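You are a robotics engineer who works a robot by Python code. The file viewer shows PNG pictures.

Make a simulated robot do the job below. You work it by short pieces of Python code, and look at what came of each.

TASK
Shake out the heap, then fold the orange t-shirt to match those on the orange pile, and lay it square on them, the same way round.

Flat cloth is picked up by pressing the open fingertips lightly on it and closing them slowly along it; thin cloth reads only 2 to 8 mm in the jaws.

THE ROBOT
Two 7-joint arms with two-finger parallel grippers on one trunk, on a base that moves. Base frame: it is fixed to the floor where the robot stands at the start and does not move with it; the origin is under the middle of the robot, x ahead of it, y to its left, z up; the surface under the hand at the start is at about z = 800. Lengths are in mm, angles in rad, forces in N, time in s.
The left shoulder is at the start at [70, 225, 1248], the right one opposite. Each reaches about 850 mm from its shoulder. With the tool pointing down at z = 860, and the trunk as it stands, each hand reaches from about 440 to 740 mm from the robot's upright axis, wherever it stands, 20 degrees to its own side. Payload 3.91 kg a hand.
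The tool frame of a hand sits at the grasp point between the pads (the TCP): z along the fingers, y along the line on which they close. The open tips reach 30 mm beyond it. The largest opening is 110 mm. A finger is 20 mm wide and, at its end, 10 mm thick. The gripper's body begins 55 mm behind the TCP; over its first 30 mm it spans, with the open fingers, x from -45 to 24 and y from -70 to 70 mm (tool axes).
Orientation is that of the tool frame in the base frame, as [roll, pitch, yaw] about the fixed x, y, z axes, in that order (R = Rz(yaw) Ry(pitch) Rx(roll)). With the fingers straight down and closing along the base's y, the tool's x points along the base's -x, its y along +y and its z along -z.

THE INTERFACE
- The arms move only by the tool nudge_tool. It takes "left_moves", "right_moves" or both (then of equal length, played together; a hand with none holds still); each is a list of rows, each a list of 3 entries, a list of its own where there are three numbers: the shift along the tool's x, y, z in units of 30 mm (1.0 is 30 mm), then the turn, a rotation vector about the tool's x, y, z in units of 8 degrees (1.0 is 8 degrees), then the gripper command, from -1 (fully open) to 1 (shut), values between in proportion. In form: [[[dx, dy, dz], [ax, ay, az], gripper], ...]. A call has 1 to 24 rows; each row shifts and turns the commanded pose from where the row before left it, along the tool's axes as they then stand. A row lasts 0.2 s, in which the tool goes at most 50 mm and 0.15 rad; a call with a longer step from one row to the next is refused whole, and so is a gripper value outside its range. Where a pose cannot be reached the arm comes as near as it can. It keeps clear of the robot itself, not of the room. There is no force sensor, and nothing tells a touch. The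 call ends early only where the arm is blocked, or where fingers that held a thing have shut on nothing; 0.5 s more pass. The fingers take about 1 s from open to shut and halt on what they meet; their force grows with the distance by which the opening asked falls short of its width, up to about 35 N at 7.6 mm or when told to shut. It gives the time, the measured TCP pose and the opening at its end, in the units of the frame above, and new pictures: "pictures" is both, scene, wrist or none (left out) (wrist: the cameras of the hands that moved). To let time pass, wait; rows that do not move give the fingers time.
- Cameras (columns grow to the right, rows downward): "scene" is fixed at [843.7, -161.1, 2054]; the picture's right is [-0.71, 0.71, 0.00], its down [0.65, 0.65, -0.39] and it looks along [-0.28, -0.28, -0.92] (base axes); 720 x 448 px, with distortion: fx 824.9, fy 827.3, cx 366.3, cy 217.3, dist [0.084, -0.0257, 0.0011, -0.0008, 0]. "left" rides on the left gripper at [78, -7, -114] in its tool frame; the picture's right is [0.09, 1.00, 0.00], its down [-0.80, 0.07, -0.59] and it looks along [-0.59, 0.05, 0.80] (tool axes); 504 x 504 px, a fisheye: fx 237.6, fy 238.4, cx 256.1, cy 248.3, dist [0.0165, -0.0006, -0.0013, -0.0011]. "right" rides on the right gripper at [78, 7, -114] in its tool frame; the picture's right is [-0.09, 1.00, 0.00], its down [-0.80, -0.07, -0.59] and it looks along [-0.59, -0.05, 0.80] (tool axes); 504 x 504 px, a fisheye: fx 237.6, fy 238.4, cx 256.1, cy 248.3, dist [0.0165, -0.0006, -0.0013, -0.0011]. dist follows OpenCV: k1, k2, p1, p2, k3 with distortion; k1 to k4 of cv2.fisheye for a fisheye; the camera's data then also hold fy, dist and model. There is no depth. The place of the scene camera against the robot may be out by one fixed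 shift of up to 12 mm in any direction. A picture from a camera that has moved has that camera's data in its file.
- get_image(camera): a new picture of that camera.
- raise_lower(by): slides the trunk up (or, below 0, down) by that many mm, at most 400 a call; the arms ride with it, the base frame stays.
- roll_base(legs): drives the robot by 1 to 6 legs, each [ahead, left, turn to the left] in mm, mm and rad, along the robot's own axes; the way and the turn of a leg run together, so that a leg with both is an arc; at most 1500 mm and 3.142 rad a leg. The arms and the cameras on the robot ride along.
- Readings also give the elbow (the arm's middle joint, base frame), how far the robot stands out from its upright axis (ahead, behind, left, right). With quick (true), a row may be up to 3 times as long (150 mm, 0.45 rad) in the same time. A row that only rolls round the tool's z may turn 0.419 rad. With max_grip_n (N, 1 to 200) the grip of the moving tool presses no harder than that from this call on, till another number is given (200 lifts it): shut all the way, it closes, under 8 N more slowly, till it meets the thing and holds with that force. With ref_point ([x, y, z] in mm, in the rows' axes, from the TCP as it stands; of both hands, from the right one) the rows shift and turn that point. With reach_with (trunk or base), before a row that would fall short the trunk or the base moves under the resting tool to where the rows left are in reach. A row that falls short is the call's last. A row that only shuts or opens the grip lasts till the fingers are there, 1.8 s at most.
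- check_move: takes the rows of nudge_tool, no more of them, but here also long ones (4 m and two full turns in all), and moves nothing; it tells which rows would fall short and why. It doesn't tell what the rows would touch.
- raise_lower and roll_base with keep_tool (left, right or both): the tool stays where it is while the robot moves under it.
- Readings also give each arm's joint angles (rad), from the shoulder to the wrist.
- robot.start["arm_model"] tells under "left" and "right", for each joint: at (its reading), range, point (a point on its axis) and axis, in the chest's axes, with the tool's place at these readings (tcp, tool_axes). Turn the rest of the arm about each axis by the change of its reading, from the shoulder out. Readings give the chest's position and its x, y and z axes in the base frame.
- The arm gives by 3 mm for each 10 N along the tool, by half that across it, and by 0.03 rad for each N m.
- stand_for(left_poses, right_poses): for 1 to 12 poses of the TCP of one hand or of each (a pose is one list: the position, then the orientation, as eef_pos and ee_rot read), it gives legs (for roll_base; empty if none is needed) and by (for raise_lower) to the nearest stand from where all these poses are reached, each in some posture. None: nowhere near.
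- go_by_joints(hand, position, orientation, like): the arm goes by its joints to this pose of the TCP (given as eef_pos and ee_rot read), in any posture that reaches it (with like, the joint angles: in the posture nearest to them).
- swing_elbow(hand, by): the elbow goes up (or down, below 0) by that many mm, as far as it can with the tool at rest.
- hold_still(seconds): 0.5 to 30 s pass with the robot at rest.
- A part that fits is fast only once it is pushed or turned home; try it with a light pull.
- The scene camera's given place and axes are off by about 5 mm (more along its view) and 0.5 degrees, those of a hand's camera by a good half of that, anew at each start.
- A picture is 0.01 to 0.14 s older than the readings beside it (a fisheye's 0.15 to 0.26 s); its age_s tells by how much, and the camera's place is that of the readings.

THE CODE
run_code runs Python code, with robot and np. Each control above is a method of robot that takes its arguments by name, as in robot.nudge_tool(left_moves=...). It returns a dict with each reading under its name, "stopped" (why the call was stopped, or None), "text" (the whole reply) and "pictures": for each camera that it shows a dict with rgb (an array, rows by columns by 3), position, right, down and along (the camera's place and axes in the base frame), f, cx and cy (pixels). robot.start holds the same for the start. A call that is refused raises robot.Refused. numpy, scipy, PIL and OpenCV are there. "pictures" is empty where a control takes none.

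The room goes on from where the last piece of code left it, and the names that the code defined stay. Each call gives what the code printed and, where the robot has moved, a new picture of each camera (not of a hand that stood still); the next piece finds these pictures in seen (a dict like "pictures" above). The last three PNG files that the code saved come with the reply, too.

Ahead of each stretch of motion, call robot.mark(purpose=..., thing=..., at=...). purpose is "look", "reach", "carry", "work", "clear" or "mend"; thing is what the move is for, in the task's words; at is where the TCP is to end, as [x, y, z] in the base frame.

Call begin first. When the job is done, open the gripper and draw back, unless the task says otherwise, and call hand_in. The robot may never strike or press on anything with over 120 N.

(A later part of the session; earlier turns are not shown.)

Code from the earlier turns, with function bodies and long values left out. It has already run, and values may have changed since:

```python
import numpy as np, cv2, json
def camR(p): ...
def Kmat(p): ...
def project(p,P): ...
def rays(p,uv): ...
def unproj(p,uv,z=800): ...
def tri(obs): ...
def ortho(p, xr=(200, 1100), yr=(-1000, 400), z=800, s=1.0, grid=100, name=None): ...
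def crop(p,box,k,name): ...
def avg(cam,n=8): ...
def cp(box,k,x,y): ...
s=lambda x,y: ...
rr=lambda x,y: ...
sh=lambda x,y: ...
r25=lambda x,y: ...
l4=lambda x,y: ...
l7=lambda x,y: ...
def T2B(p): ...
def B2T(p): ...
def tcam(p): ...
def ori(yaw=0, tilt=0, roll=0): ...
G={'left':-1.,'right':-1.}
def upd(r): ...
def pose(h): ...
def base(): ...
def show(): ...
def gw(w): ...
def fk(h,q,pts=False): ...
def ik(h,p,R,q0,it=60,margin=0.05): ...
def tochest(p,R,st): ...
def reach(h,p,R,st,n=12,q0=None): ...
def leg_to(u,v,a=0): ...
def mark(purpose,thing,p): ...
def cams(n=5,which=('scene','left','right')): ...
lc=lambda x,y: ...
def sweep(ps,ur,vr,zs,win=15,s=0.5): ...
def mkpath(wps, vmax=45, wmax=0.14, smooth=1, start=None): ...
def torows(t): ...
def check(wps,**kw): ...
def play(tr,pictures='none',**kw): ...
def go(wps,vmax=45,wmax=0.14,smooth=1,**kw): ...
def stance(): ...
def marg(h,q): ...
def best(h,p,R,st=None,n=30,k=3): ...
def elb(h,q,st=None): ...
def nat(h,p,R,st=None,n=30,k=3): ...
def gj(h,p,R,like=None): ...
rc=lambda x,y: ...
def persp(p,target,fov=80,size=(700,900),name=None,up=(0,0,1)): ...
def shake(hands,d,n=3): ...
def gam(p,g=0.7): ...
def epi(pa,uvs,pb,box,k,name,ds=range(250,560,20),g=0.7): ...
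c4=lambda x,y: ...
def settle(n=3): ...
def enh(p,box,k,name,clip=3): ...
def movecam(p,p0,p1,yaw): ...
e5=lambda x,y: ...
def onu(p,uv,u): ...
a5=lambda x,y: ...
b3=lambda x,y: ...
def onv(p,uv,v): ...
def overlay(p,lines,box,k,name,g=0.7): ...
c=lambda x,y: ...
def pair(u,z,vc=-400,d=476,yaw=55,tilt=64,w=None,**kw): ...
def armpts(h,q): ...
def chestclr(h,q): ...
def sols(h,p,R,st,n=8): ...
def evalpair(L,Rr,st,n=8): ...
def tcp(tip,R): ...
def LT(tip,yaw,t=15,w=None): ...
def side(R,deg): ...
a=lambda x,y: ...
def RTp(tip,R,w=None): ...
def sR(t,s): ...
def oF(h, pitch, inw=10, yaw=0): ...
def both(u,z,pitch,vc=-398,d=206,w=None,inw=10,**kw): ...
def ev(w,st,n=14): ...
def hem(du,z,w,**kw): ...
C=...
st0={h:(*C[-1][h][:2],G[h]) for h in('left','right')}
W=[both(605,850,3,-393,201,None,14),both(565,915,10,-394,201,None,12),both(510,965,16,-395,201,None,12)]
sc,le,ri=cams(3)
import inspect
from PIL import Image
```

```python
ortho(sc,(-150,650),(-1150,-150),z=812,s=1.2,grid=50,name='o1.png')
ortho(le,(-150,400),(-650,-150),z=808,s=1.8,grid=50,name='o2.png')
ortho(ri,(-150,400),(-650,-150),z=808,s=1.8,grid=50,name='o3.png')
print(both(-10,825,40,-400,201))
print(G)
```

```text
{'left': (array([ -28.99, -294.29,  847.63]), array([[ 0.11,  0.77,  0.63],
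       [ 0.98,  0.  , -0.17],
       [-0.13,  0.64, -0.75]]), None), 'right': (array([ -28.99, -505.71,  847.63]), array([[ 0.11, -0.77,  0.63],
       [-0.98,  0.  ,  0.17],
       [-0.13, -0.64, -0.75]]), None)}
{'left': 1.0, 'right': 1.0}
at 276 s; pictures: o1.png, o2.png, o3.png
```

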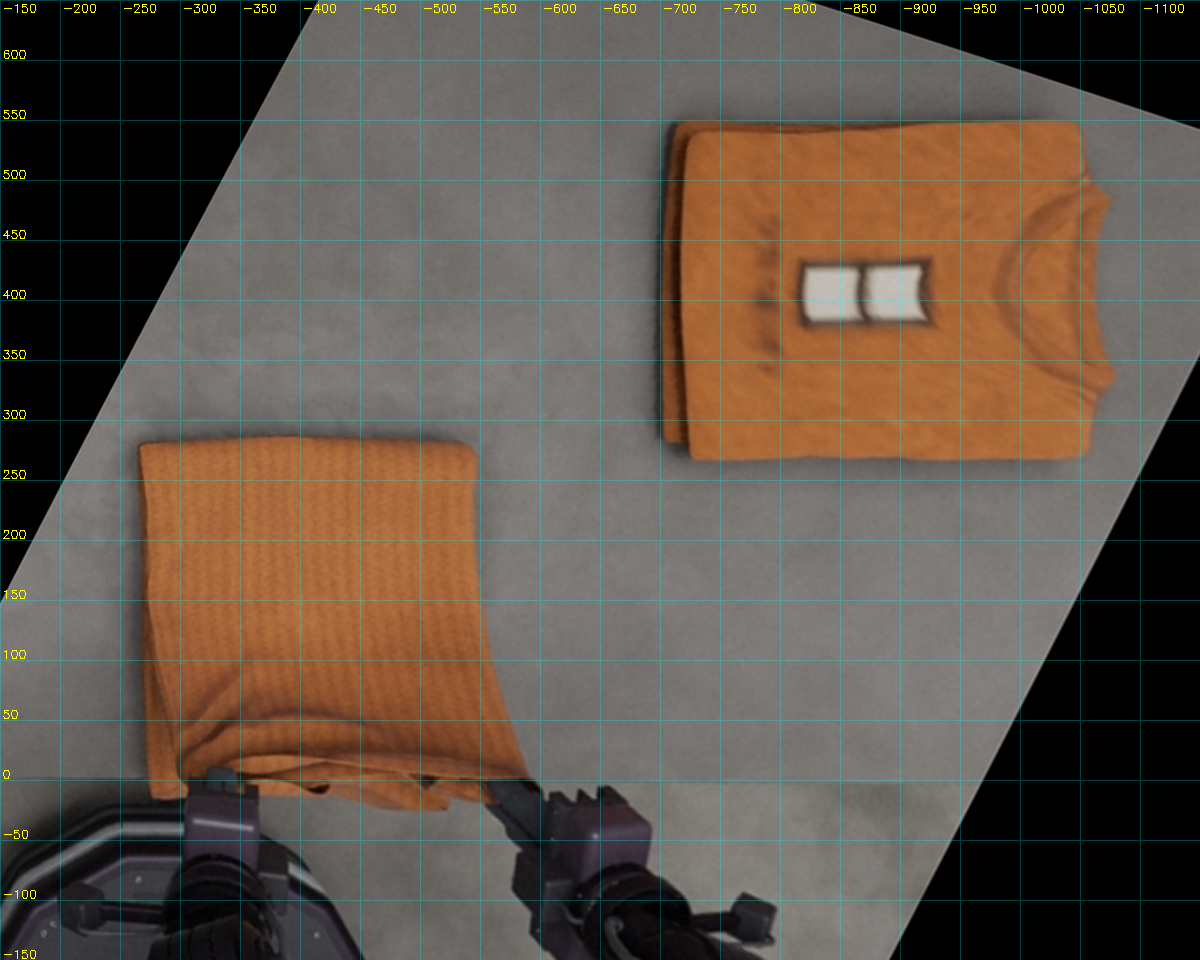

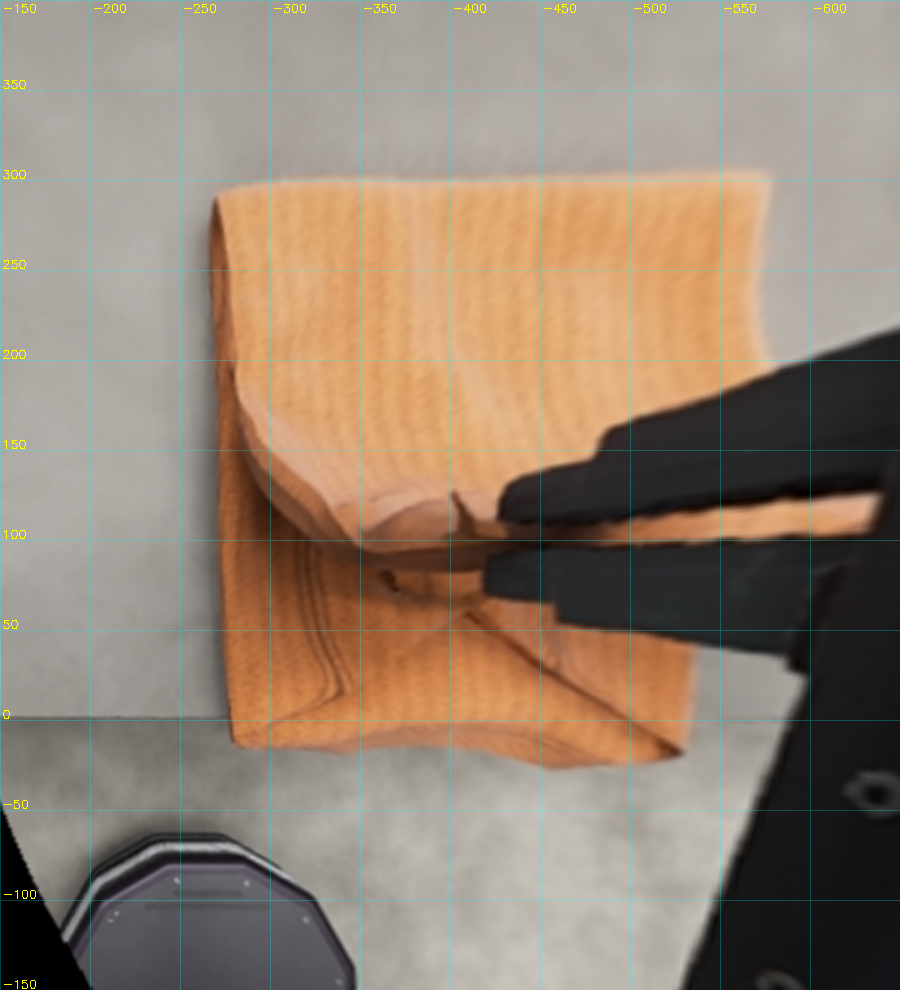

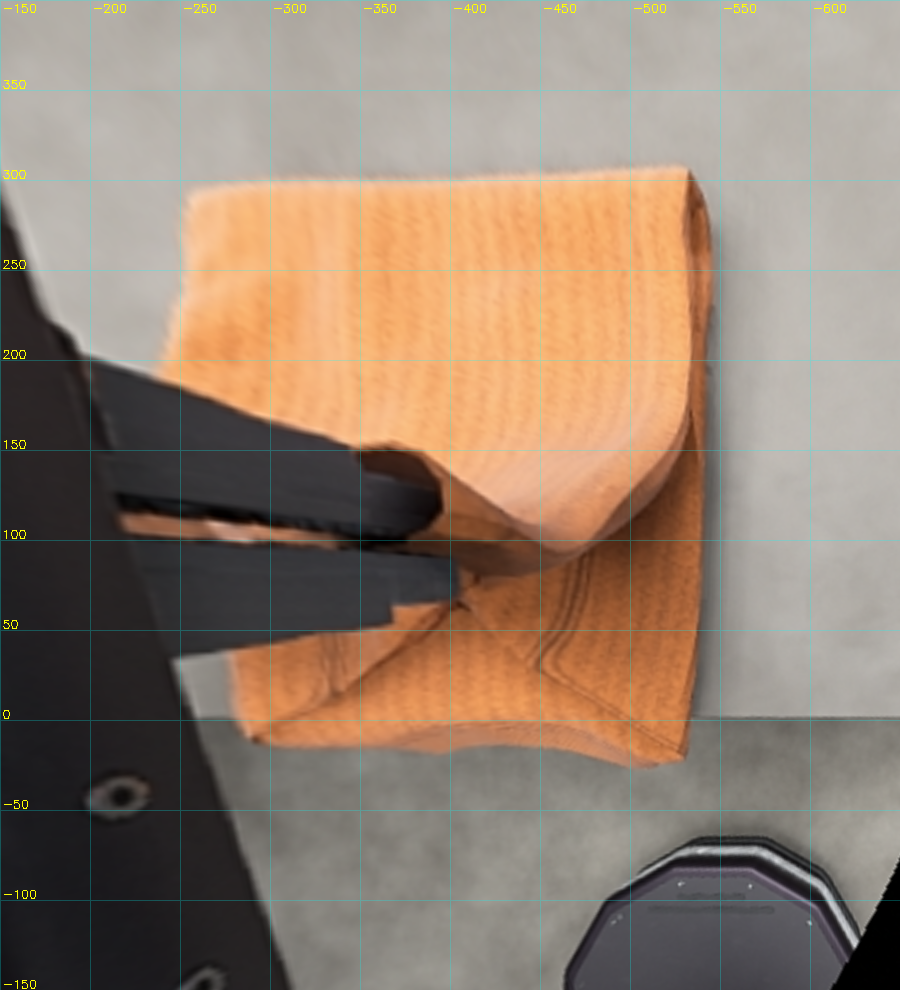

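```python
W=[both(18,900,27,-405,202),both(2,858,38,-404,202),both(-4,832,46,-404,202)]
r=check(W); print(r['text'][:400])
if 'fall short' not in r['text']:
    mark('work','orange t-shirt (half fold)',W[-1]['left'][0])
    go(W,vmax=22,smooth=1)
    show()
    sc,le,ri=cams(3)
    ortho(sc,(-150,400),(-650,-150),z=818,s=1.8,grid=50,name='o1.png')
    Image.fromarray(np.hstack([np.clip(le['rgb'],0,255),np.clip(ri['rgb'],0,255)]).astype(np.uint8)).resize((1764,882),Image.LANCZOS).save('hands.png')
```

```text
3 rows: every row is in reach
every row is in reach
left 9 rows; err [-0.3  0.  -0.2] 0.005 w 4.9
right 9 rows; err [ 1.5  0.4 -0.7] 0.005 w 3.4
left [ -25.5 -297.8  852.3] z [ 0.71 -0.18 -0.68] y [ 0.7  -0.    0.72] w 4.9 q [ 1.48  0.82 -2.17  2.12 -0.21 -0.94  0.59] elb [-218.   32. 1180.]
right [ -23.7 -509.8  851.8] z [ 0.71  0.18 -0.68] y [-0.7  -0.   -0.72] w 3.4 q [ 1.49  0.83 -2.18  2.12 -0.2  -0.93  0.59] elb [-218. -837. 1183.]
base [-501.4 -406.8    0. ] chest z 1211.0 clock 278.8 stopped None
at 279 s; pictures: scene, right, left, o1.png, hands.png
```

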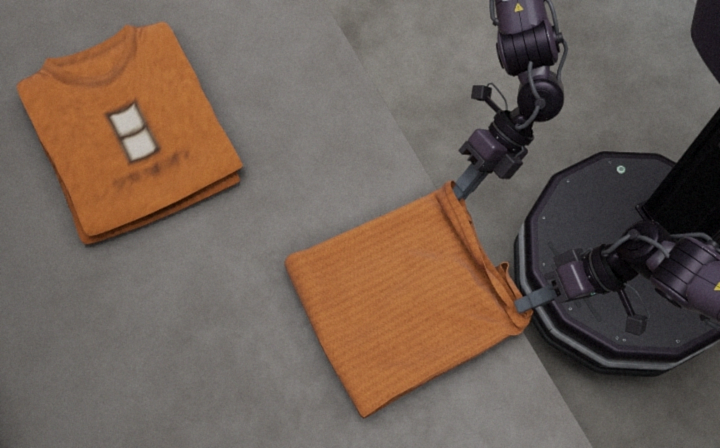

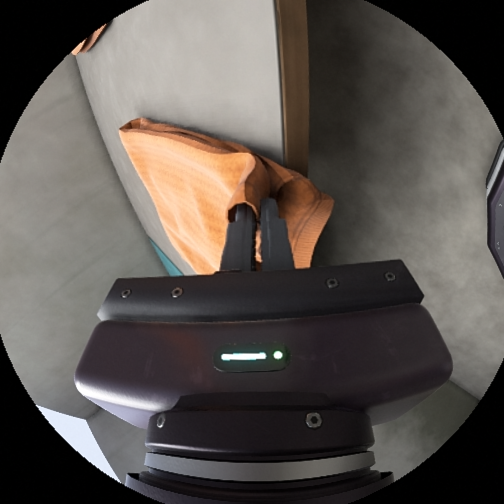

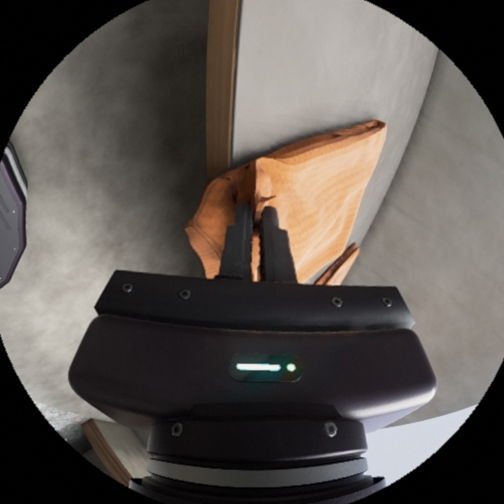

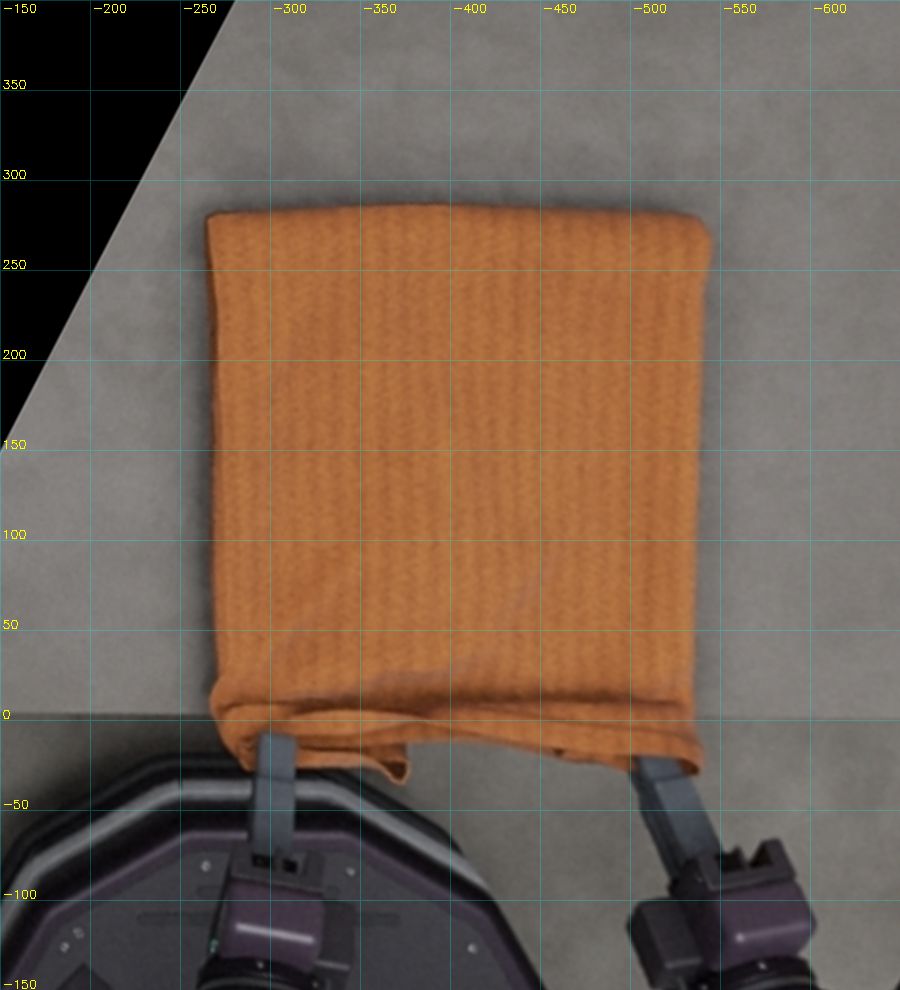

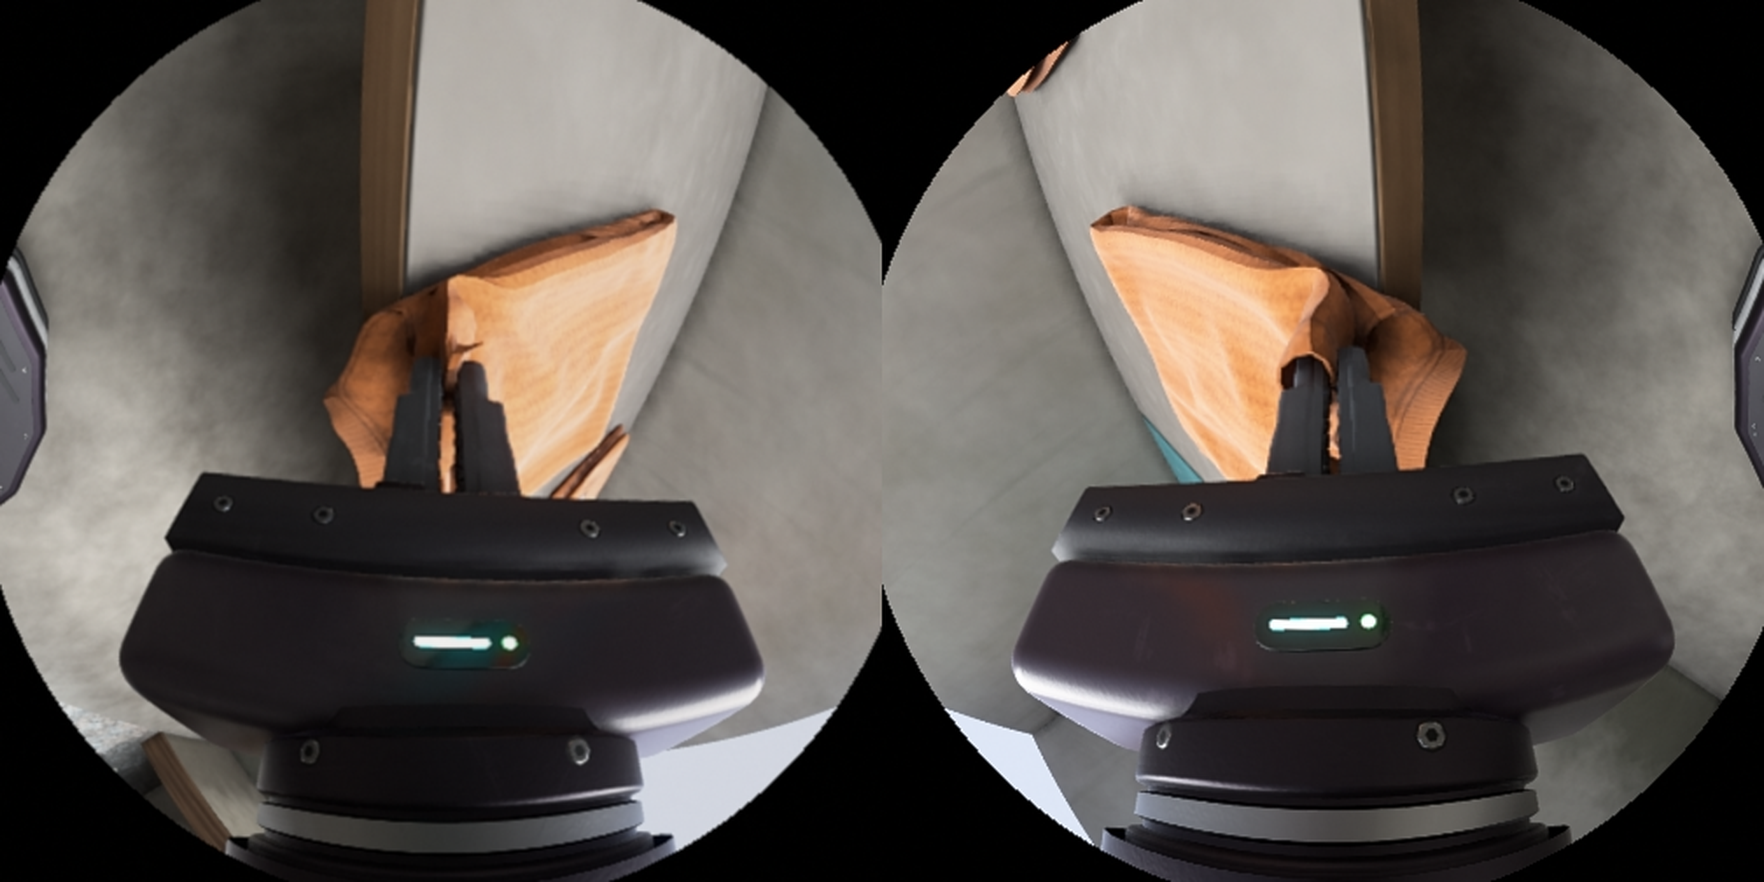

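```python
import time
t=time.time()
for pitch in (70,80,90):
    for bu in (-501,-600,-700):
        row=[]
        for cz in (1211,1130,1050,980):
            w=both(-4,806,pitch,-404,205)
            row.append(round(float(ev(w,(bu,-406,0,cz),n=6)) ,1) if np.isscalar(ev(w,(bu,-406,0,cz),n=1)) else ev(w,(bu,-406,0,cz),n=6))
        print(pitch,bu,row)
    print(time.time()-t)
```

```text
70 -501 [(64.13, 79.61, 153.49, 0.43, 0.47), (56.61, 56.61, 153.51, 0.38, 0.38), (25.07, 46.75, 153.63, 0.17, 0.2), (7.5, 64.05, 152.64, 0.05, 0.05)]
70 -600 [(123.41, 124.03, 153.57, 0.82, 0.86), (93.12, 95.57, 153.5, 0.63, 0.62), (66.65, 159.62, 153.54, 0.44, 0.45), (51.58, 174.05, 153.47, 0.34, 0.35)]
70 -700 [(91.27, 124.52, 153.5, 0.97, 0.61), (135.04, 135.04, 153.51, 0.95, 0.96), (103.11, 153.65, 153.5, 0.75, 0.69), (106.15, 137.54, 153.5, 0.71, 0.71)]
0.8074214458465576
80 -501 [(23.87, 93.75, 153.51, 0.31, 0.16), (45.78, 56.26, 153.52, 0.36, 0.31), (32.16, 32.16, 153.43, 0.24, 0.25), (7.5, 49.31, 153.91, 0.11, 0.05)]
80 -600 [(100.92, 100.92, 153.52, 0.88, 0.72), (97.84, 114.95, 153.59, 0.7, 0.65), (77.08, 143.47, 153.51, 0.51, 0.52), (56.14, 137.27, 153.39, 0.37, 0.38)]
80 -700 [(104.83, 104.83, 153.5, 0.74, 0.76), (120.29, 120.29, 153.51, 0.96, 0.89), (125.16, 146.83, 153.51, 0.83, 0.85), (106.77, 157.66, 153.51, 0.71, 0.72)]
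1.573087453842163
90 -501 [(33.37, 98.42, 153.51, 0.34, 0.22), (45.09, 45.09, 153.53, 0.55, 0.33), (18.44, 38.56, 153.51, 0.13, 0.12), (21.92, 28.5, 153.49, 0.15, 0.15)]
90 -600 [(82.11, 84.38, 153.51, 0.55, 0.73), (84.23, 84.23, 153.47, 0.79, 0.68), (52.63, 128.39, 153.52, 0.35, 0.43), (68.0, 124.31, 153.47, 0.46, 0.45)]
90 -700 [(80.58, 81.75, 153.52, 0.67, 0.54), (98.26, 98.26, 153.6, 0.71, 0.77), (110.6, 126.01, 153.55, 0.85, 0.74), (117.03, 148.56, 153.5, 0.78, 0.79)]
2.3652026653289795
at 279 s; pictures: none, as the robot has not moved
```

```python
def pair(cu,cv,z,pitch,yaw,d=205,inw=10,w=None):
    a=np.radians(yaw); lat=np.array([-np.sin(a),np.cos(a),0.])
    out={}
    for h,s in (('left',1),('right',-1)):
        R=oF(h,pitch,inw,yaw)
        out[h]=RTp(np.array([cu,cv,z])+s*lat*d/2,R,w)
    return out
print(pair(405,-1020,856,-45,-90))
t=time.time()
res=[]
for bu in (-100,-200):
  for bv in (-800,-950,-1100):
    for hd in (-45,-25,0,20):
        cz=1350
        a=ev(pair(405,-1020,858,-50,-90),(bu,bv,hd,cz),n=5)
        b=ev(pair(405,-730,1150,-10,-90),(bu,bv,hd,cz),n=5)
        print(bu,bv,hd,a,b)
print(time.time()-t)
```

```text
{'left': (array([  512.71, -1040.89,   876.89]), array([[ 0.98,  0.  , -0.17],
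       [ 0.12, -0.71,  0.7 ],
       [-0.12, -0.71, -0.7 ]]), None), 'right': (array([  297.29, -1040.89,   876.89]), array([[-0.98,  0.  ,  0.17],
       [ 0.12,  0.71,  0.7 ],
       [-0.12,  0.71, -0.7 ]]), None)}
-100 -800 -45 (-99, 0, 2) (-99, 0, 0)
-100 -800 -25 (-99, 0, 3) (-99, 0, 5)
-100 -800 0 (-99, 0, 5) (-99, 0, 1)
-100 -800 20 (-99, 0, 2) (-99, 0, 1)
-100 -950 -45 (-99, 0, 4) (-99, 0, 0)
-100 -950 -25 (-99, 0, 5) (-99, 0, 0)
-100 -950 0 (-99, 0, 4) (-99, 0, 1)
-100 -950 20 (-99, 0, 2) (-99, 0, 4)
-100 -1100 -45 (-99, 0, 5) (-99, 0, 0)
-100 -1100 -25 (-99, 0, 4) (-99, 0, 0)
-100 -1100 0 (-99, 0, 4) (-99, 0, 0)
-100 -1100 20 (-99, 0, 1) (-99, 0, 0)
-200 -800 -45 (-99, 0, 0) (-99, 0, 0)
-200 -800 -25 (-99, 0, 5) (-99, 0, 0)
-200 -800 0 (-99, 0, 5) (-99, 0, 5)
-200 -800 20 (-99, 0, 3) (-99, 0, 2)
-200 -950 -45 (-99, 0, 0) (-99, 0, 0)
-200 -950 -25 (-99, 0, 3) (-99, 0, 0)
-200 -950 0 (-99, 0, 3) (-99, 0, 0)
-200 -950 20 (-99, 0, 3) (-99, 0, 1)
-200 -1100 -45 (-99, 0, 0) (-99, 0, 0)
-200 -1100 -25 (-99, 0, 4) (-99, 0, 0)
-200 -1100 0 (-99, 0, 3) (-99, 0, 0)
-200 -1100 20 (-99, 0, 3) (-99, 0, 0)
4.7878663539886475
at 279 s; pictures: none, as the robot has not moved
```

```python
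def pair(cu,cv,z,pitch,yaw,d=205,iL=10,iR=10,w=None):
    a=np.radians(yaw); lat=np.array([-np.sin(a),np.cos(a),0.])
    out={}
    for h,s,i in (('left',1,iL),('right',-1,iR)):
        R=oF(h,pitch,i,yaw)
        out[h]=RTp(np.array([cu,cv,z])+s*lat*d/2,R,w)
    return out
am=robot.start['arm_model']['left']
print(am)
t=time.time()
res=[]
for iL,iR in ((-15,20),):
 for cz in (1250,1400):
  for bu in (-70,):
   for bv in (-650,-800,-950,-1100):
    for hd in (-60,-40,-20,0):
        a=ev(pair(405,-1020,858,-45,-90,iL=iL,iR=iR),(bu,bv,hd,cz),n=5)
        b=ev(pair(405,-730,1150,-5,-90,iL=iL,iR=iR),(bu,bv,hd,cz),n=5)
        print(cz,bu,bv,hd,a,b)
print(time.time()-t)
```

```text
{'at': [2.50943, -0.14224, -2.23699, 1.91375, -0.51435, 0.63949, -2.6248], 'range': [[-1.15192, 2.96706], [-0.40143, 2.56563], [-2.56563, 2.56563], [0.03491, 2.51327], [-1.46608, 1.46608], [-2.00713, 2.00713], [-3.00197, 3.00197]], 'point': [[66.1, 158.1, 0.0], [66.1, 228.1, -0.2], [118.5, 215.5, 71.9], [249.5, 170.5, 231.0], [324.1, -33.1, 45.1], [363.3, -55.5, -14.8], [363.7, -55.7, -69.8]], 'axis': [[0.0, -1.0, 0.0025], [-0.8086, 0.0015, 0.5883], [-0.5824, 0.1399, -0.8008], [0.6873, 0.6107, -0.3932], [-0.6944, 0.3938, -0.6022], [0.4936, 0.8697, -0.0005], [-0.0057, 0.0038, 1.0]], 'slides': [False, False, False, False, False, False, False], 'tcp': [364.4, -56.2, -204.8], 'tool_axes': [[-1.0, -0.0006, -0.0057], [-0.0006, 1.0, -0.0038], [0.0057, -0.0038, -1.0]]}
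1250 -70 -650 -60 (-99, 0, 4) (-99, 0, 2)
1250 -70 -650 -40 (-99, 0, 2) (8.87, 60.85, 91.54, 0.07, 0.06)
1250 -70 -650 -20 (-99, 0, 3) (7.5, 88.67, 77.94, 0.1, 0.05)
1250 -70 -650 0 (-99, 0, 3) (9.91, 36.28, 43.59, 0.07, 0.1)
1250 -70 -800 -60 (-99, 0, 4) (-99, 0, 0)
1250 -70 -800 -40 (-99, 0, 2) (-99, 0, 0)
1250 -70 -800 -20 (-99, 0, 4) (9.39, 43.88, 78.49, 0.06, 0.08)
1250 -70 -800 0 (-99, 0, 1) (17.77, 73.64, 57.53, 0.12, 0.12)
1250 -70 -950 -60 (-99, 0, 4) (-99, 0, 0)
1250 -70 -950 -40 (-99, 0, 5) (-99, 0, 0)
1250 -70 -950 -20 (-99, 0, 3) (-99, 0, 0)
1250 -70 -950 0 (-99, 0, 5) (-99, 5, 0)
1250 -70 -1100 -60 (-99, 0, 4) (-99, 0, 0)
1250 -70 -1100 -40 (-99, 0, 3) (-99, 0, 0)
1250 -70 -1100 -20 (-99, 0, 5) (-99, 0, 0)
1250 -70 -1100 0 (-15.05, 29.82, -15.05, 0.05, 0.44) (-99, 5, 0)
1400 -70 -650 -60 (-99, 0, 0) (-99, 0, 0)
1400 -70 -650 -40 (-99, 0, 2) (22.01, 71.4, 121.15, 0.17, 0.15)
1400 -70 -650 -20 (-99, 0, 4) (-99, 5, 0)
1400 -70 -650 0 (-99, 0, 3) (14.95, 61.19, 88.27, 0.16, 0.1)
1400 -70 -800 -60 (-99, 0, 4) (-99, 0, 0)
1400 -70 -800 -40 (-99, 0, 4) (-99, 0, 0)
1400 -70 -800 -20 (-99, 0, 5) (-99, 5, 0)
1400 -70 -800 0 (-99, 0, 3) (-99, 4, 0)
1400 -70 -950 -60 (10.72, 21.39, 125.23, 0.07, 0.12) (-99, 0, 0)
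1400 -70 -950 -40 (-99, 0, 5) (-99, 0, 0)
1400 -70 -950 -20 (-99, 0, 4) (-99, 4, 0)
1400 -70 -950 0 (-99, 0, 3) (-99, 5, 0)
1400 -70 -1100 -60 (-99, 5, 0) (-99, 0, 0)
1400 -70 -1100 -40 (-3.29, -3.29, 125.13, 0.05, 0.3) (-99, 0, 0)
1400 -70 -1100 -20 (38.33, 47.28, 38.33, 0.32, 0.62) (-99, 3, 0)
1400 -70 -1100 0 (-99, 0, 4) (-99, 5, 0)
5.274693727493286
at 279 s; pictures: none, as the robot has not moved
```

```python
rng=np.random.RandomState(1)
def sc_of(x,pe,n=4,thr=-50):
    bu,bv,hd,cz,iL,iR=x
    out=[]
    for (v,z,p) in ((-1020,855,pe),(-730,1150,30),(-890,1000,10)):
        s=ev(pair(405,v,z,p,-90,iL=iL,iR=iR),(bu,bv,hd,cz),n=n)
        out.append(s[0])
        if s[0]<thr: return -99,out
    return min(out),out
t=time.time();RES={0:[],-20:[]}
while time.time()-t<50:
    x=(rng.uniform(-200,-60),rng.uniform(-1050,-500),rng.uniform(-70,10),rng.uniform(1200,1480),rng.uniform(-35,10),rng.uniform(-10,35))
    for pe in RES:
        s,o=sc_of(x,pe,thr=0)
        if s>0:RES[pe].append((s,np.round(x),o))
for pe in RES:
    print(pe,len(RES[pe]))
    for r_ in sorted(RES[pe],key=lambda a:-a[0])[:10]:print(r_)
```

```text
0 0
-20 0
at 279 s; pictures: none, as the robot has not moved
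```

```python
PS={'end0':(-1020,855,0),'end-20':(-1020,855,-20),'hang30':(-730,1150,30),'hang0':(-730,1150,0),'hang70':(-730,1150,70),'mid':(-890,1000,10)}
RES={k:[] for k in PS};N=0
t=time.time()
while time.time()-t<100:
    x=(rng.uniform(-300,-60),rng.uniform(-1150,-300),rng.uniform(-70,20),rng.uniform(1150,1500),rng.uniform(-35,10),rng.uniform(-10,35));N+=1
    bu,bv,hd,cz,iL,iR=x
    for k,(v,z,p) in PS.items():
        s=ev(pair(405,v,z,p,-90,iL=iL,iR=iR),(bu,bv,hd,cz),n=3)
        if s[0]>0:RES[k].append((s[0],np.round(x),s[1:]))
print(N)
for k in RES:
    print(k,len(RES[k]))
    for r_ in sorted(RES[k],key=lambda a:-a[0])[:8]:print(r_)
```

```text
356
end0 41
(69.09, array([-136., -886.,  -27., 1360.,  -18.,   29.]), (87.15, 135.9, 0.46, 0.59))
(58.53, array([  -61., -1040.,    -2.,  1428.,    -9.,    11.]), (64.48, 67.77, 0.39, 0.41))
(51.91, array([ -77., -959.,  -25., 1440.,   -5.,   17.]), (51.91, 137.58, 0.53, 0.36))
(51.09, array([ -84., -800.,  -27., 1402.,  -30.,   13.]), (68.61, 51.09, 0.4, 0.47))
(50.02, array([-176., -953.,  -13., 1256.,  -34.,   31.]), (102.21, 80.91, 0.5, 0.33))
(49.76, array([-174., -724.,  -47., 1215.,  -14.,   34.]), (57.61, 147.24, 0.33, 0.47))
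(46.14, array([ -144., -1089.,     9.,  1226.,   -22.,    30.]), (72.67, 62.76, 0.37, 0.31))
(44.18, array([ -94., -658.,  -52., 1295.,  -29.,   31.]), (96.6, 100.32, 0.29, 0.69))
end-20 26
(41.73, array([-176., -953.,  -13., 1256.,  -34.,   31.]), (75.45, 80.9, 0.28, 0.68))
(41.67, array([ -222., -1077.,   -22.,  1268.,   -34.,    25.]), (54.64, 69.05, 0.4, 0.28))
(38.75, array([-122., -924.,  -36., 1345.,  -18.,   11.]), (71.13, 80.68, 0.26, 0.34))
(31.97, array([-141., -864.,  -52., 1293.,  -28.,   27.]), (67.01, 94.93, 0.21, 0.31))
(30.6, array([ -171., -1144.,     9.,  1347.,   -34.,    27.]), (55.58, 53.19, 0.2, 0.61))
(26.23, array([-119., -910.,  -37., 1252.,  -16.,   -0.]), (72.84, 30.36, 0.17, 0.25))
(25.35, array([-192., -854.,  -36., 1213.,  -32.,   15.]), (84.44, 33.31, 0.17, 0.31))
(23.01, array([-139., -977.,  -22., 1210.,  -34.,   12.]), (101.67, 23.01, 0.2, 0.32))
hang30 40
(69.08, array([-118., -307.,  -50., 1427.,    1.,   29.]), (93.4, 170.11, 0.55, 0.46))
(48.27, array([ -69., -352.,  -47., 1220.,   -8.,   28.]), (78.9, 151.51, 0.45, 0.32))
(42.4, array([ -74., -468.,  -48., 1232.,  -26.,   30.]), (57.13, 106.29, 0.34, 0.28))
(36.59, array([-133., -380.,  -41., 1418.,  -22.,   33.]), (102.27, 128.66, 0.6, 0.24))
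(33.89, array([ -86., -420.,  -53., 1233.,  -34.,   32.]), (59.28, 81.56, 0.27, 0.23))
(32.73, array([-118., -412.,  -23., 1173.,  -15.,   28.]), (67.91, 102.25, 0.4, 0.22))
(29.98, array([-195., -475.,  -23., 1295.,  -30.,   30.]), (53.6, 80.02, 0.35, 0.2))
(21.64, array([-146., -497.,  -13., 1215.,   -1.,   15.]), (56.37, 29.65, 0.14, 0.16))
hang0 41
(41.02, array([ -88., -439.,  -41., 1466.,   -0.,   20.]), (102.64, 146.94, 0.27, 0.35))
(32.18, array([-133., -380.,  -41., 1418.,  -22.,   33.]), (86.36, 115.16, 0.21, 0.42))
(24.74, array([-170., -695.,  -12., 1463.,   -8.,   34.]), (24.74, 126.99, 0.17, 0.37))
(24.58, array([-105., -574.,  -41., 1399.,    7.,   30.]), (81.09, 173.84, 0.16, 0.28))
(24.42, array([ -68., -439.,  -51., 1304.,  -27.,   14.]), (61.85, 24.42, 0.18, 0.4))
(22.67, array([-201., -630.,  -21., 1286.,  -30.,   22.]), (66.8, 31.12, 0.27, 0.15))
(21.92, array([-264., -674.,  -26., 1443.,  -13.,   25.]), (66.51, 30.73, 0.28, 0.15))
(18.92, array([-180., -530.,  -47., 1473.,   -3.,   18.]), (66.15, 125.72, 0.2, 0.13))
hang70 12
(62.85, array([-118., -307.,  -50., 1427.,    1.,   29.]), (93.43, 170.27, 0.98, 0.42))
(33.78, array([-133., -380.,  -41., 1418.,  -22.,   33.]), (88.24, 128.62, 0.54, 0.23))
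(20.66, array([-107., -303.,  -60., 1336.,    2.,    7.]), (55.73, 131.67, 0.91, 0.14))
(17.61, array([ -74., -317.,  -54., 1230.,   -3.,   24.]), (92.04, 154.71, 0.75, 0.12))
(12.41, array([-126., -339.,  -38., 1478.,  -13.,   19.]), (62.79, 126.02, 1.05, 0.08))
(11.75, array([-245., -463.,  -26., 1456.,  -29.,   12.]), (47.69, 22.92, 0.9, 0.08))
(11.46, array([-256., -607.,  -22., 1421.,  -17.,   35.]), (51.32, 100.29, 0.94, 0.08))
(8.22, array([-165., -448.,  -52., 1186.,  -18.,   31.]), (65.95, 137.95, 0.65, 0.05))
mid 46
(71.01, array([ -70., -532.,  -61., 1425.,  -19.,   31.]), (88.86, 135.51, 0.48, 0.47))
(58.8, array([-101., -795.,  -14., 1414.,   -0.,   33.]), (67.99, 171.13, 0.39, 0.49))
(52.8, array([ -66., -670.,  -28., 1442.,  -25.,   24.]), (107.77, 89.83, 0.35, 0.4))
(49.14, array([-110., -539.,  -48., 1344.,   -9.,   22.]), (101.3, 141.19, 0.36, 0.33))
(48.35, array([-134., -612.,  -48., 1454.,  -25.,   24.]), (48.35, 98.16, 0.59, 0.42))
(43.77, array([-124., -797.,  -18., 1473.,   -7.,   22.]), (43.77, 143.17, 0.49, 0.53))
(42.93, array([ -87., -487.,  -60., 1448.,  -30.,   22.]), (42.93, 77.03, 0.35, 0.38))
(41.56, array([ -68., -439.,  -51., 1304.,  -27.,   14.]), (97.97, 41.56, 0.36, 0.36))
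at 279 s; pictures: none, as the robot has not moved
```

```python
def pr(u,z,pitch,vc=-404,d=212,iL=-15,iR=25,w=None,**kw):
    o=pair(u,vc,z,pitch,0,d,iL,iR,w);o.update(kw);return o
W=[both(-9,826,68,-404,202),both(-50,842,68,-404,202),pr(-50,800,88),pr(-8,800,88),pr(-8,815,88),pr(20,950,70),pr(100,1100,50),pr(120,1170,40)]
r=check(W)
for st in ((-501,-406,0,1211),(-600,-406,0,1211),(-600,-480,0,1211),(-580,-520,0,1211),(-580,-520,10,1211)):
    print(st,ev(pr(-8,805,88),st,8),ev(pr(60,1160,50),st,8))
```

```text
12 rows: left hand would fall short: row 10, 11, 12 (row 10: the arm would meet the robot's body; short by 45.0 mm and 0.087 rad; another posture of the arm reaches the last pose; with reach_with the robot looks for a place from which the rows are in reach)
(-501, -406, 0, 1211) (17.59, 51.73, 141.33, 0.12, 0.57) (34.91, 91.33, 141.39, 0.23, 0.3)
(-600, -406, 0, 1211) (23.35, 73.71, 104.02, 0.16, 0.26) (28.06, 89.44, 141.32, 0.19, 0.63)
(-600, -480, 0, 1211) (53.85, 53.85, 141.3, 0.5, 0.66) (41.76, 107.43, 141.3, 0.28, 0.41)
(-580, -520, 0, 1211) (32.14, 78.76, 141.3, 0.21, 0.78) (42.64, 129.76, 141.32, 0.28, 0.45)
(-580, -520, 10, 1211) (25.09, 90.28, 141.29, 0.17, 0.42) (39.7, 109.27, 141.3, 0.26, 0.6)
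at 279 s; pictures: scene
```

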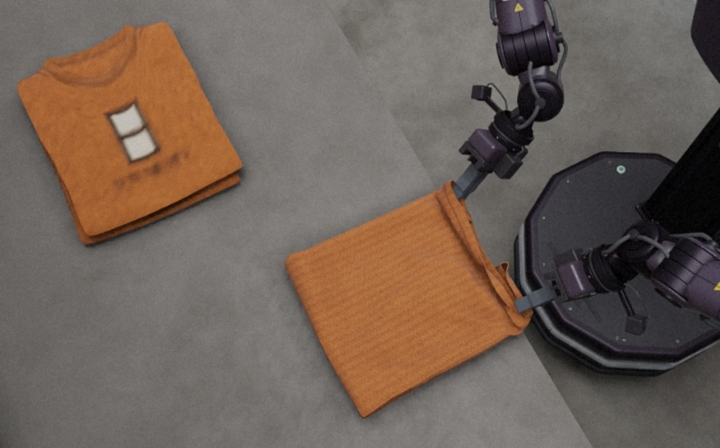

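```python
W=[both(-9,826,66,-404,202)]
mark('work','orange t-shirt (half fold)',W[-1]['left'][0])
go(W,vmax=15)
mark('clear','orange t-shirt hem',both(-55,846,70,-404,202)['left'][0])
go([both(-9,827,66,-404,202,w=20,n=1)])
go([both(-30,837,68,-404,202,w=20,n=2),both(-58,846,70,-404,202,w=26,n=2)],smooth=0)
settle()
show()
sc,le,ri=cams(3)
ortho(sc,(-150,400),(-650,-150),z=818,s=1.8,grid=50,name='o1.png')
Image.fromarray(np.hstack([np.clip(le['rgb'],0,255),np.clip(ri['rgb'],0,255)]).astype(np.uint8)).resize((1764,882),Image.LANCZOS).save('hands.png')
```

```text
left 3 rows; err [ 0.2 -0.1  0.1] 0.003 w 4.9
right 3 rows; err [ 0.5 -0.6 -0.1] 0.008 w 3.4
left 1 rows; err [ 2.5 -0.6  0.3] 0.006 w 20.1
right 1 rows; err [-0.3  0.5  0.4] 0.003 w 20.5
left 4 rows; err [0.  1.  0.3] 0.005 w 26.2
right 4 rows; err [-0.  -0.5  0.2] 0.003 w 26.2
left [ -85.8 -296.8  856.4] z [ 0.92 -0.17 -0.34] y [ 0.35 -0.    0.94] w 26.2 q [ 0.85  0.73 -2.19  2.07  1.46 -0.76 -0.95] elb [-264.   12. 1047.]
right [ -85.8 -510.7  856.3] z [ 0.92  0.17 -0.34] y [-0.34 -0.   -0.94] w 26.2 q [ 0.85  0.75 -2.19  2.08  1.46 -0.75 -0.94] elb [-264. -818. 1049.]
base [-501.4 -406.8    0. ] chest z 1210.1 clock 283.4 stopped None
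at 284 s; pictures: scene, right, left, o1.png, hands.png
```

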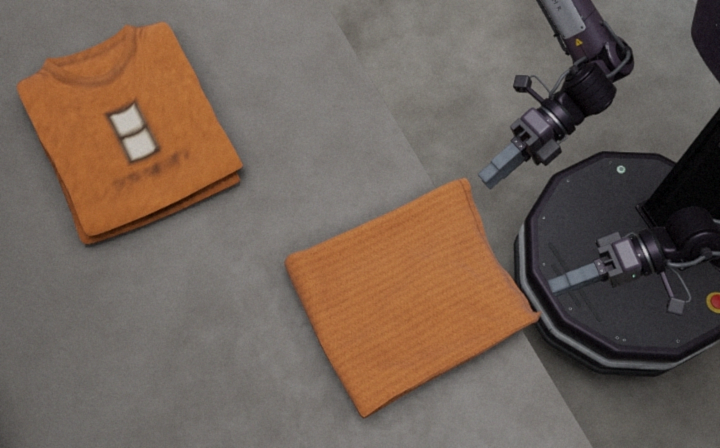

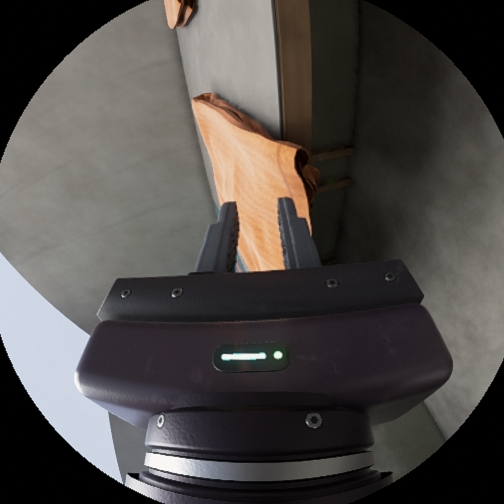

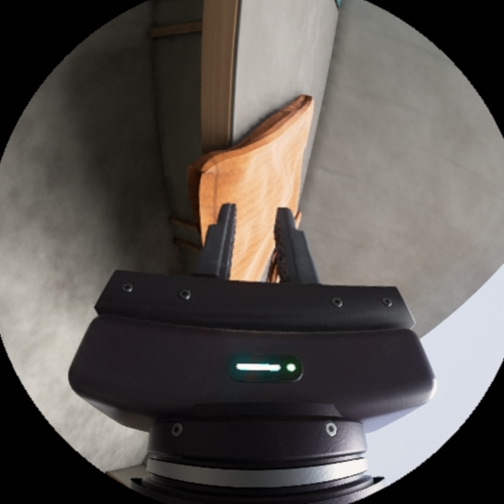

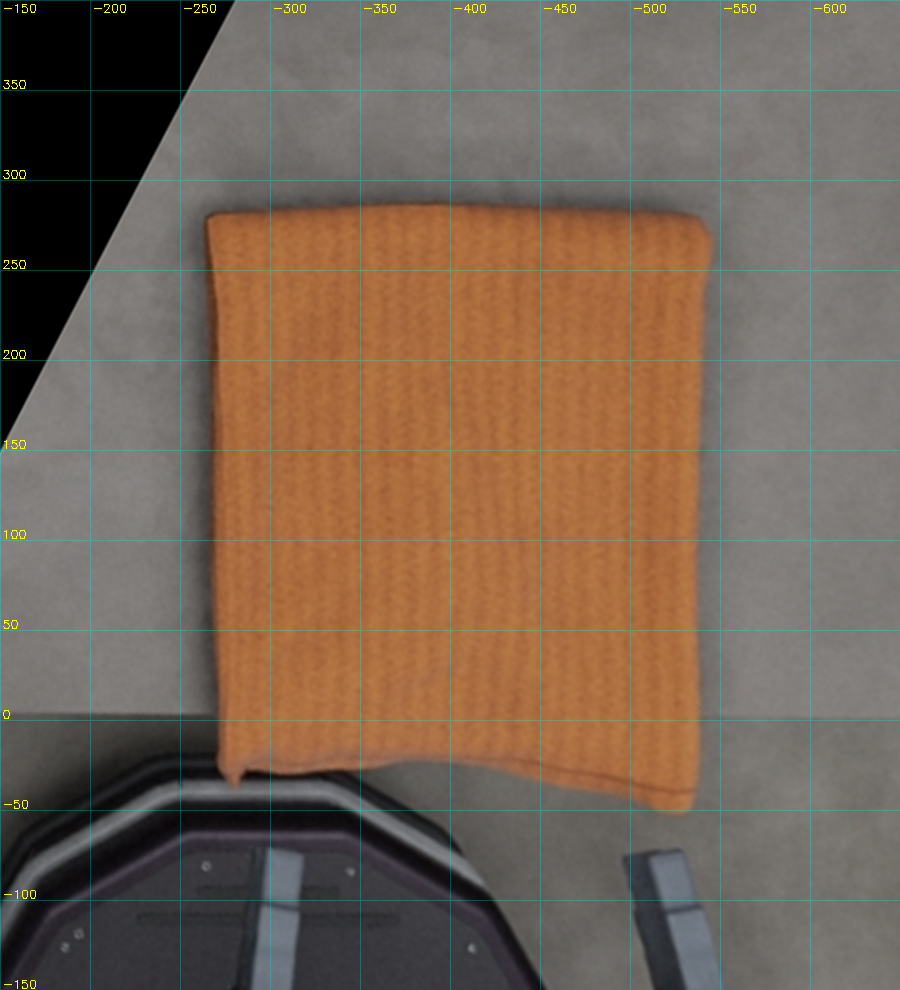

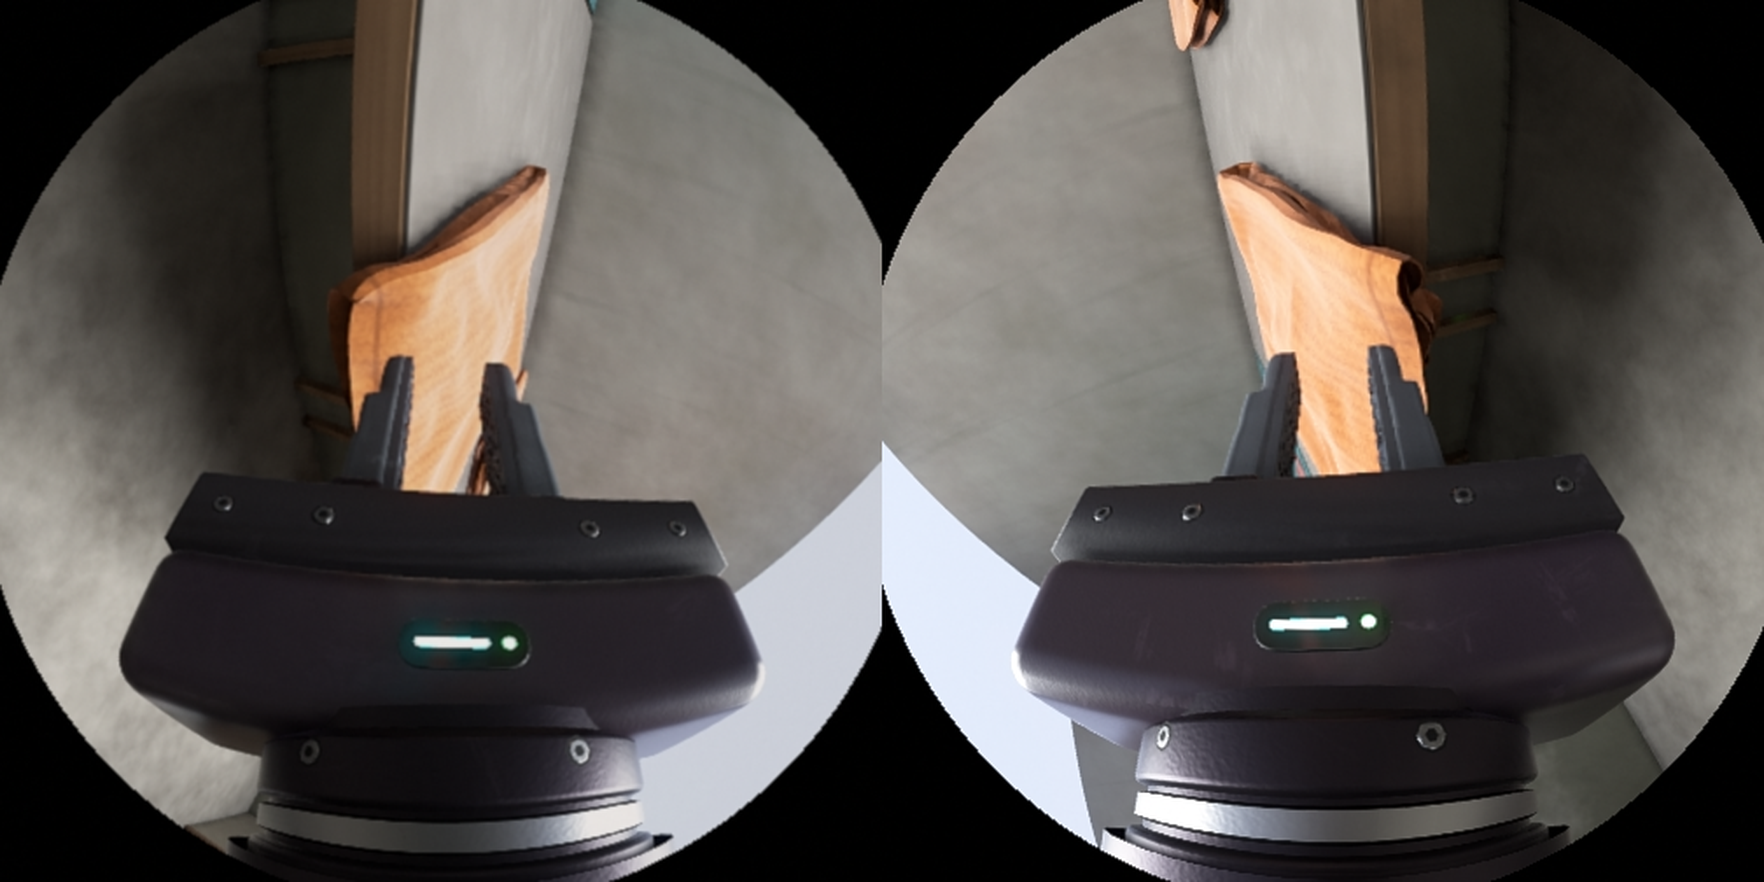

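```python
W=[pr(-62,802,88,vc=-405,d=220,iL=-12,iR=22,w=76)]
r=check(W)
if 'fall short' not in r['text']:
    mark('reach','orange t-shirt (neck end)',W[-1]['left'][0])
    go(W,vmax=25,wmax=0.12)
    settle();show()
    sc,le,ri=cams(4)
    enh(le,(150,90,350,290),4.5,'a.png');enh(ri,(150,90,350,290),4.5,'b.png')
```

```text
2 rows: every row is in reach
left 5 rows; err [-0.2 -0.6 -0.9] 0.002 w 76.4
right 5 rows; err [-0.6 -0.1 -0.4] 0.006 w 76.0
left [ -91.5 -301.9  802.1] z [ 0.98  0.21 -0.03] y [0.03 0.   1.  ] w 76.4 q [-0.03  0.3  -1.26  1.54  1.46 -0.06 -1.24] elb [-436. -105.  919.]
right [ -90.4 -526.3  802.6] z [ 0.93  0.37 -0.03] y [-0.03  0.   -1.  ] w 76.0 q [ 0.52  0.79 -1.97  1.7   1.33 -0.1  -0.77] elb [-326. -826. 1012.]
base [-501.4 -406.8    0. ] chest z 1210.4 clock 285.9 stopped None
at 286 s; pictures: scene, right, left, a.png, b.png
```

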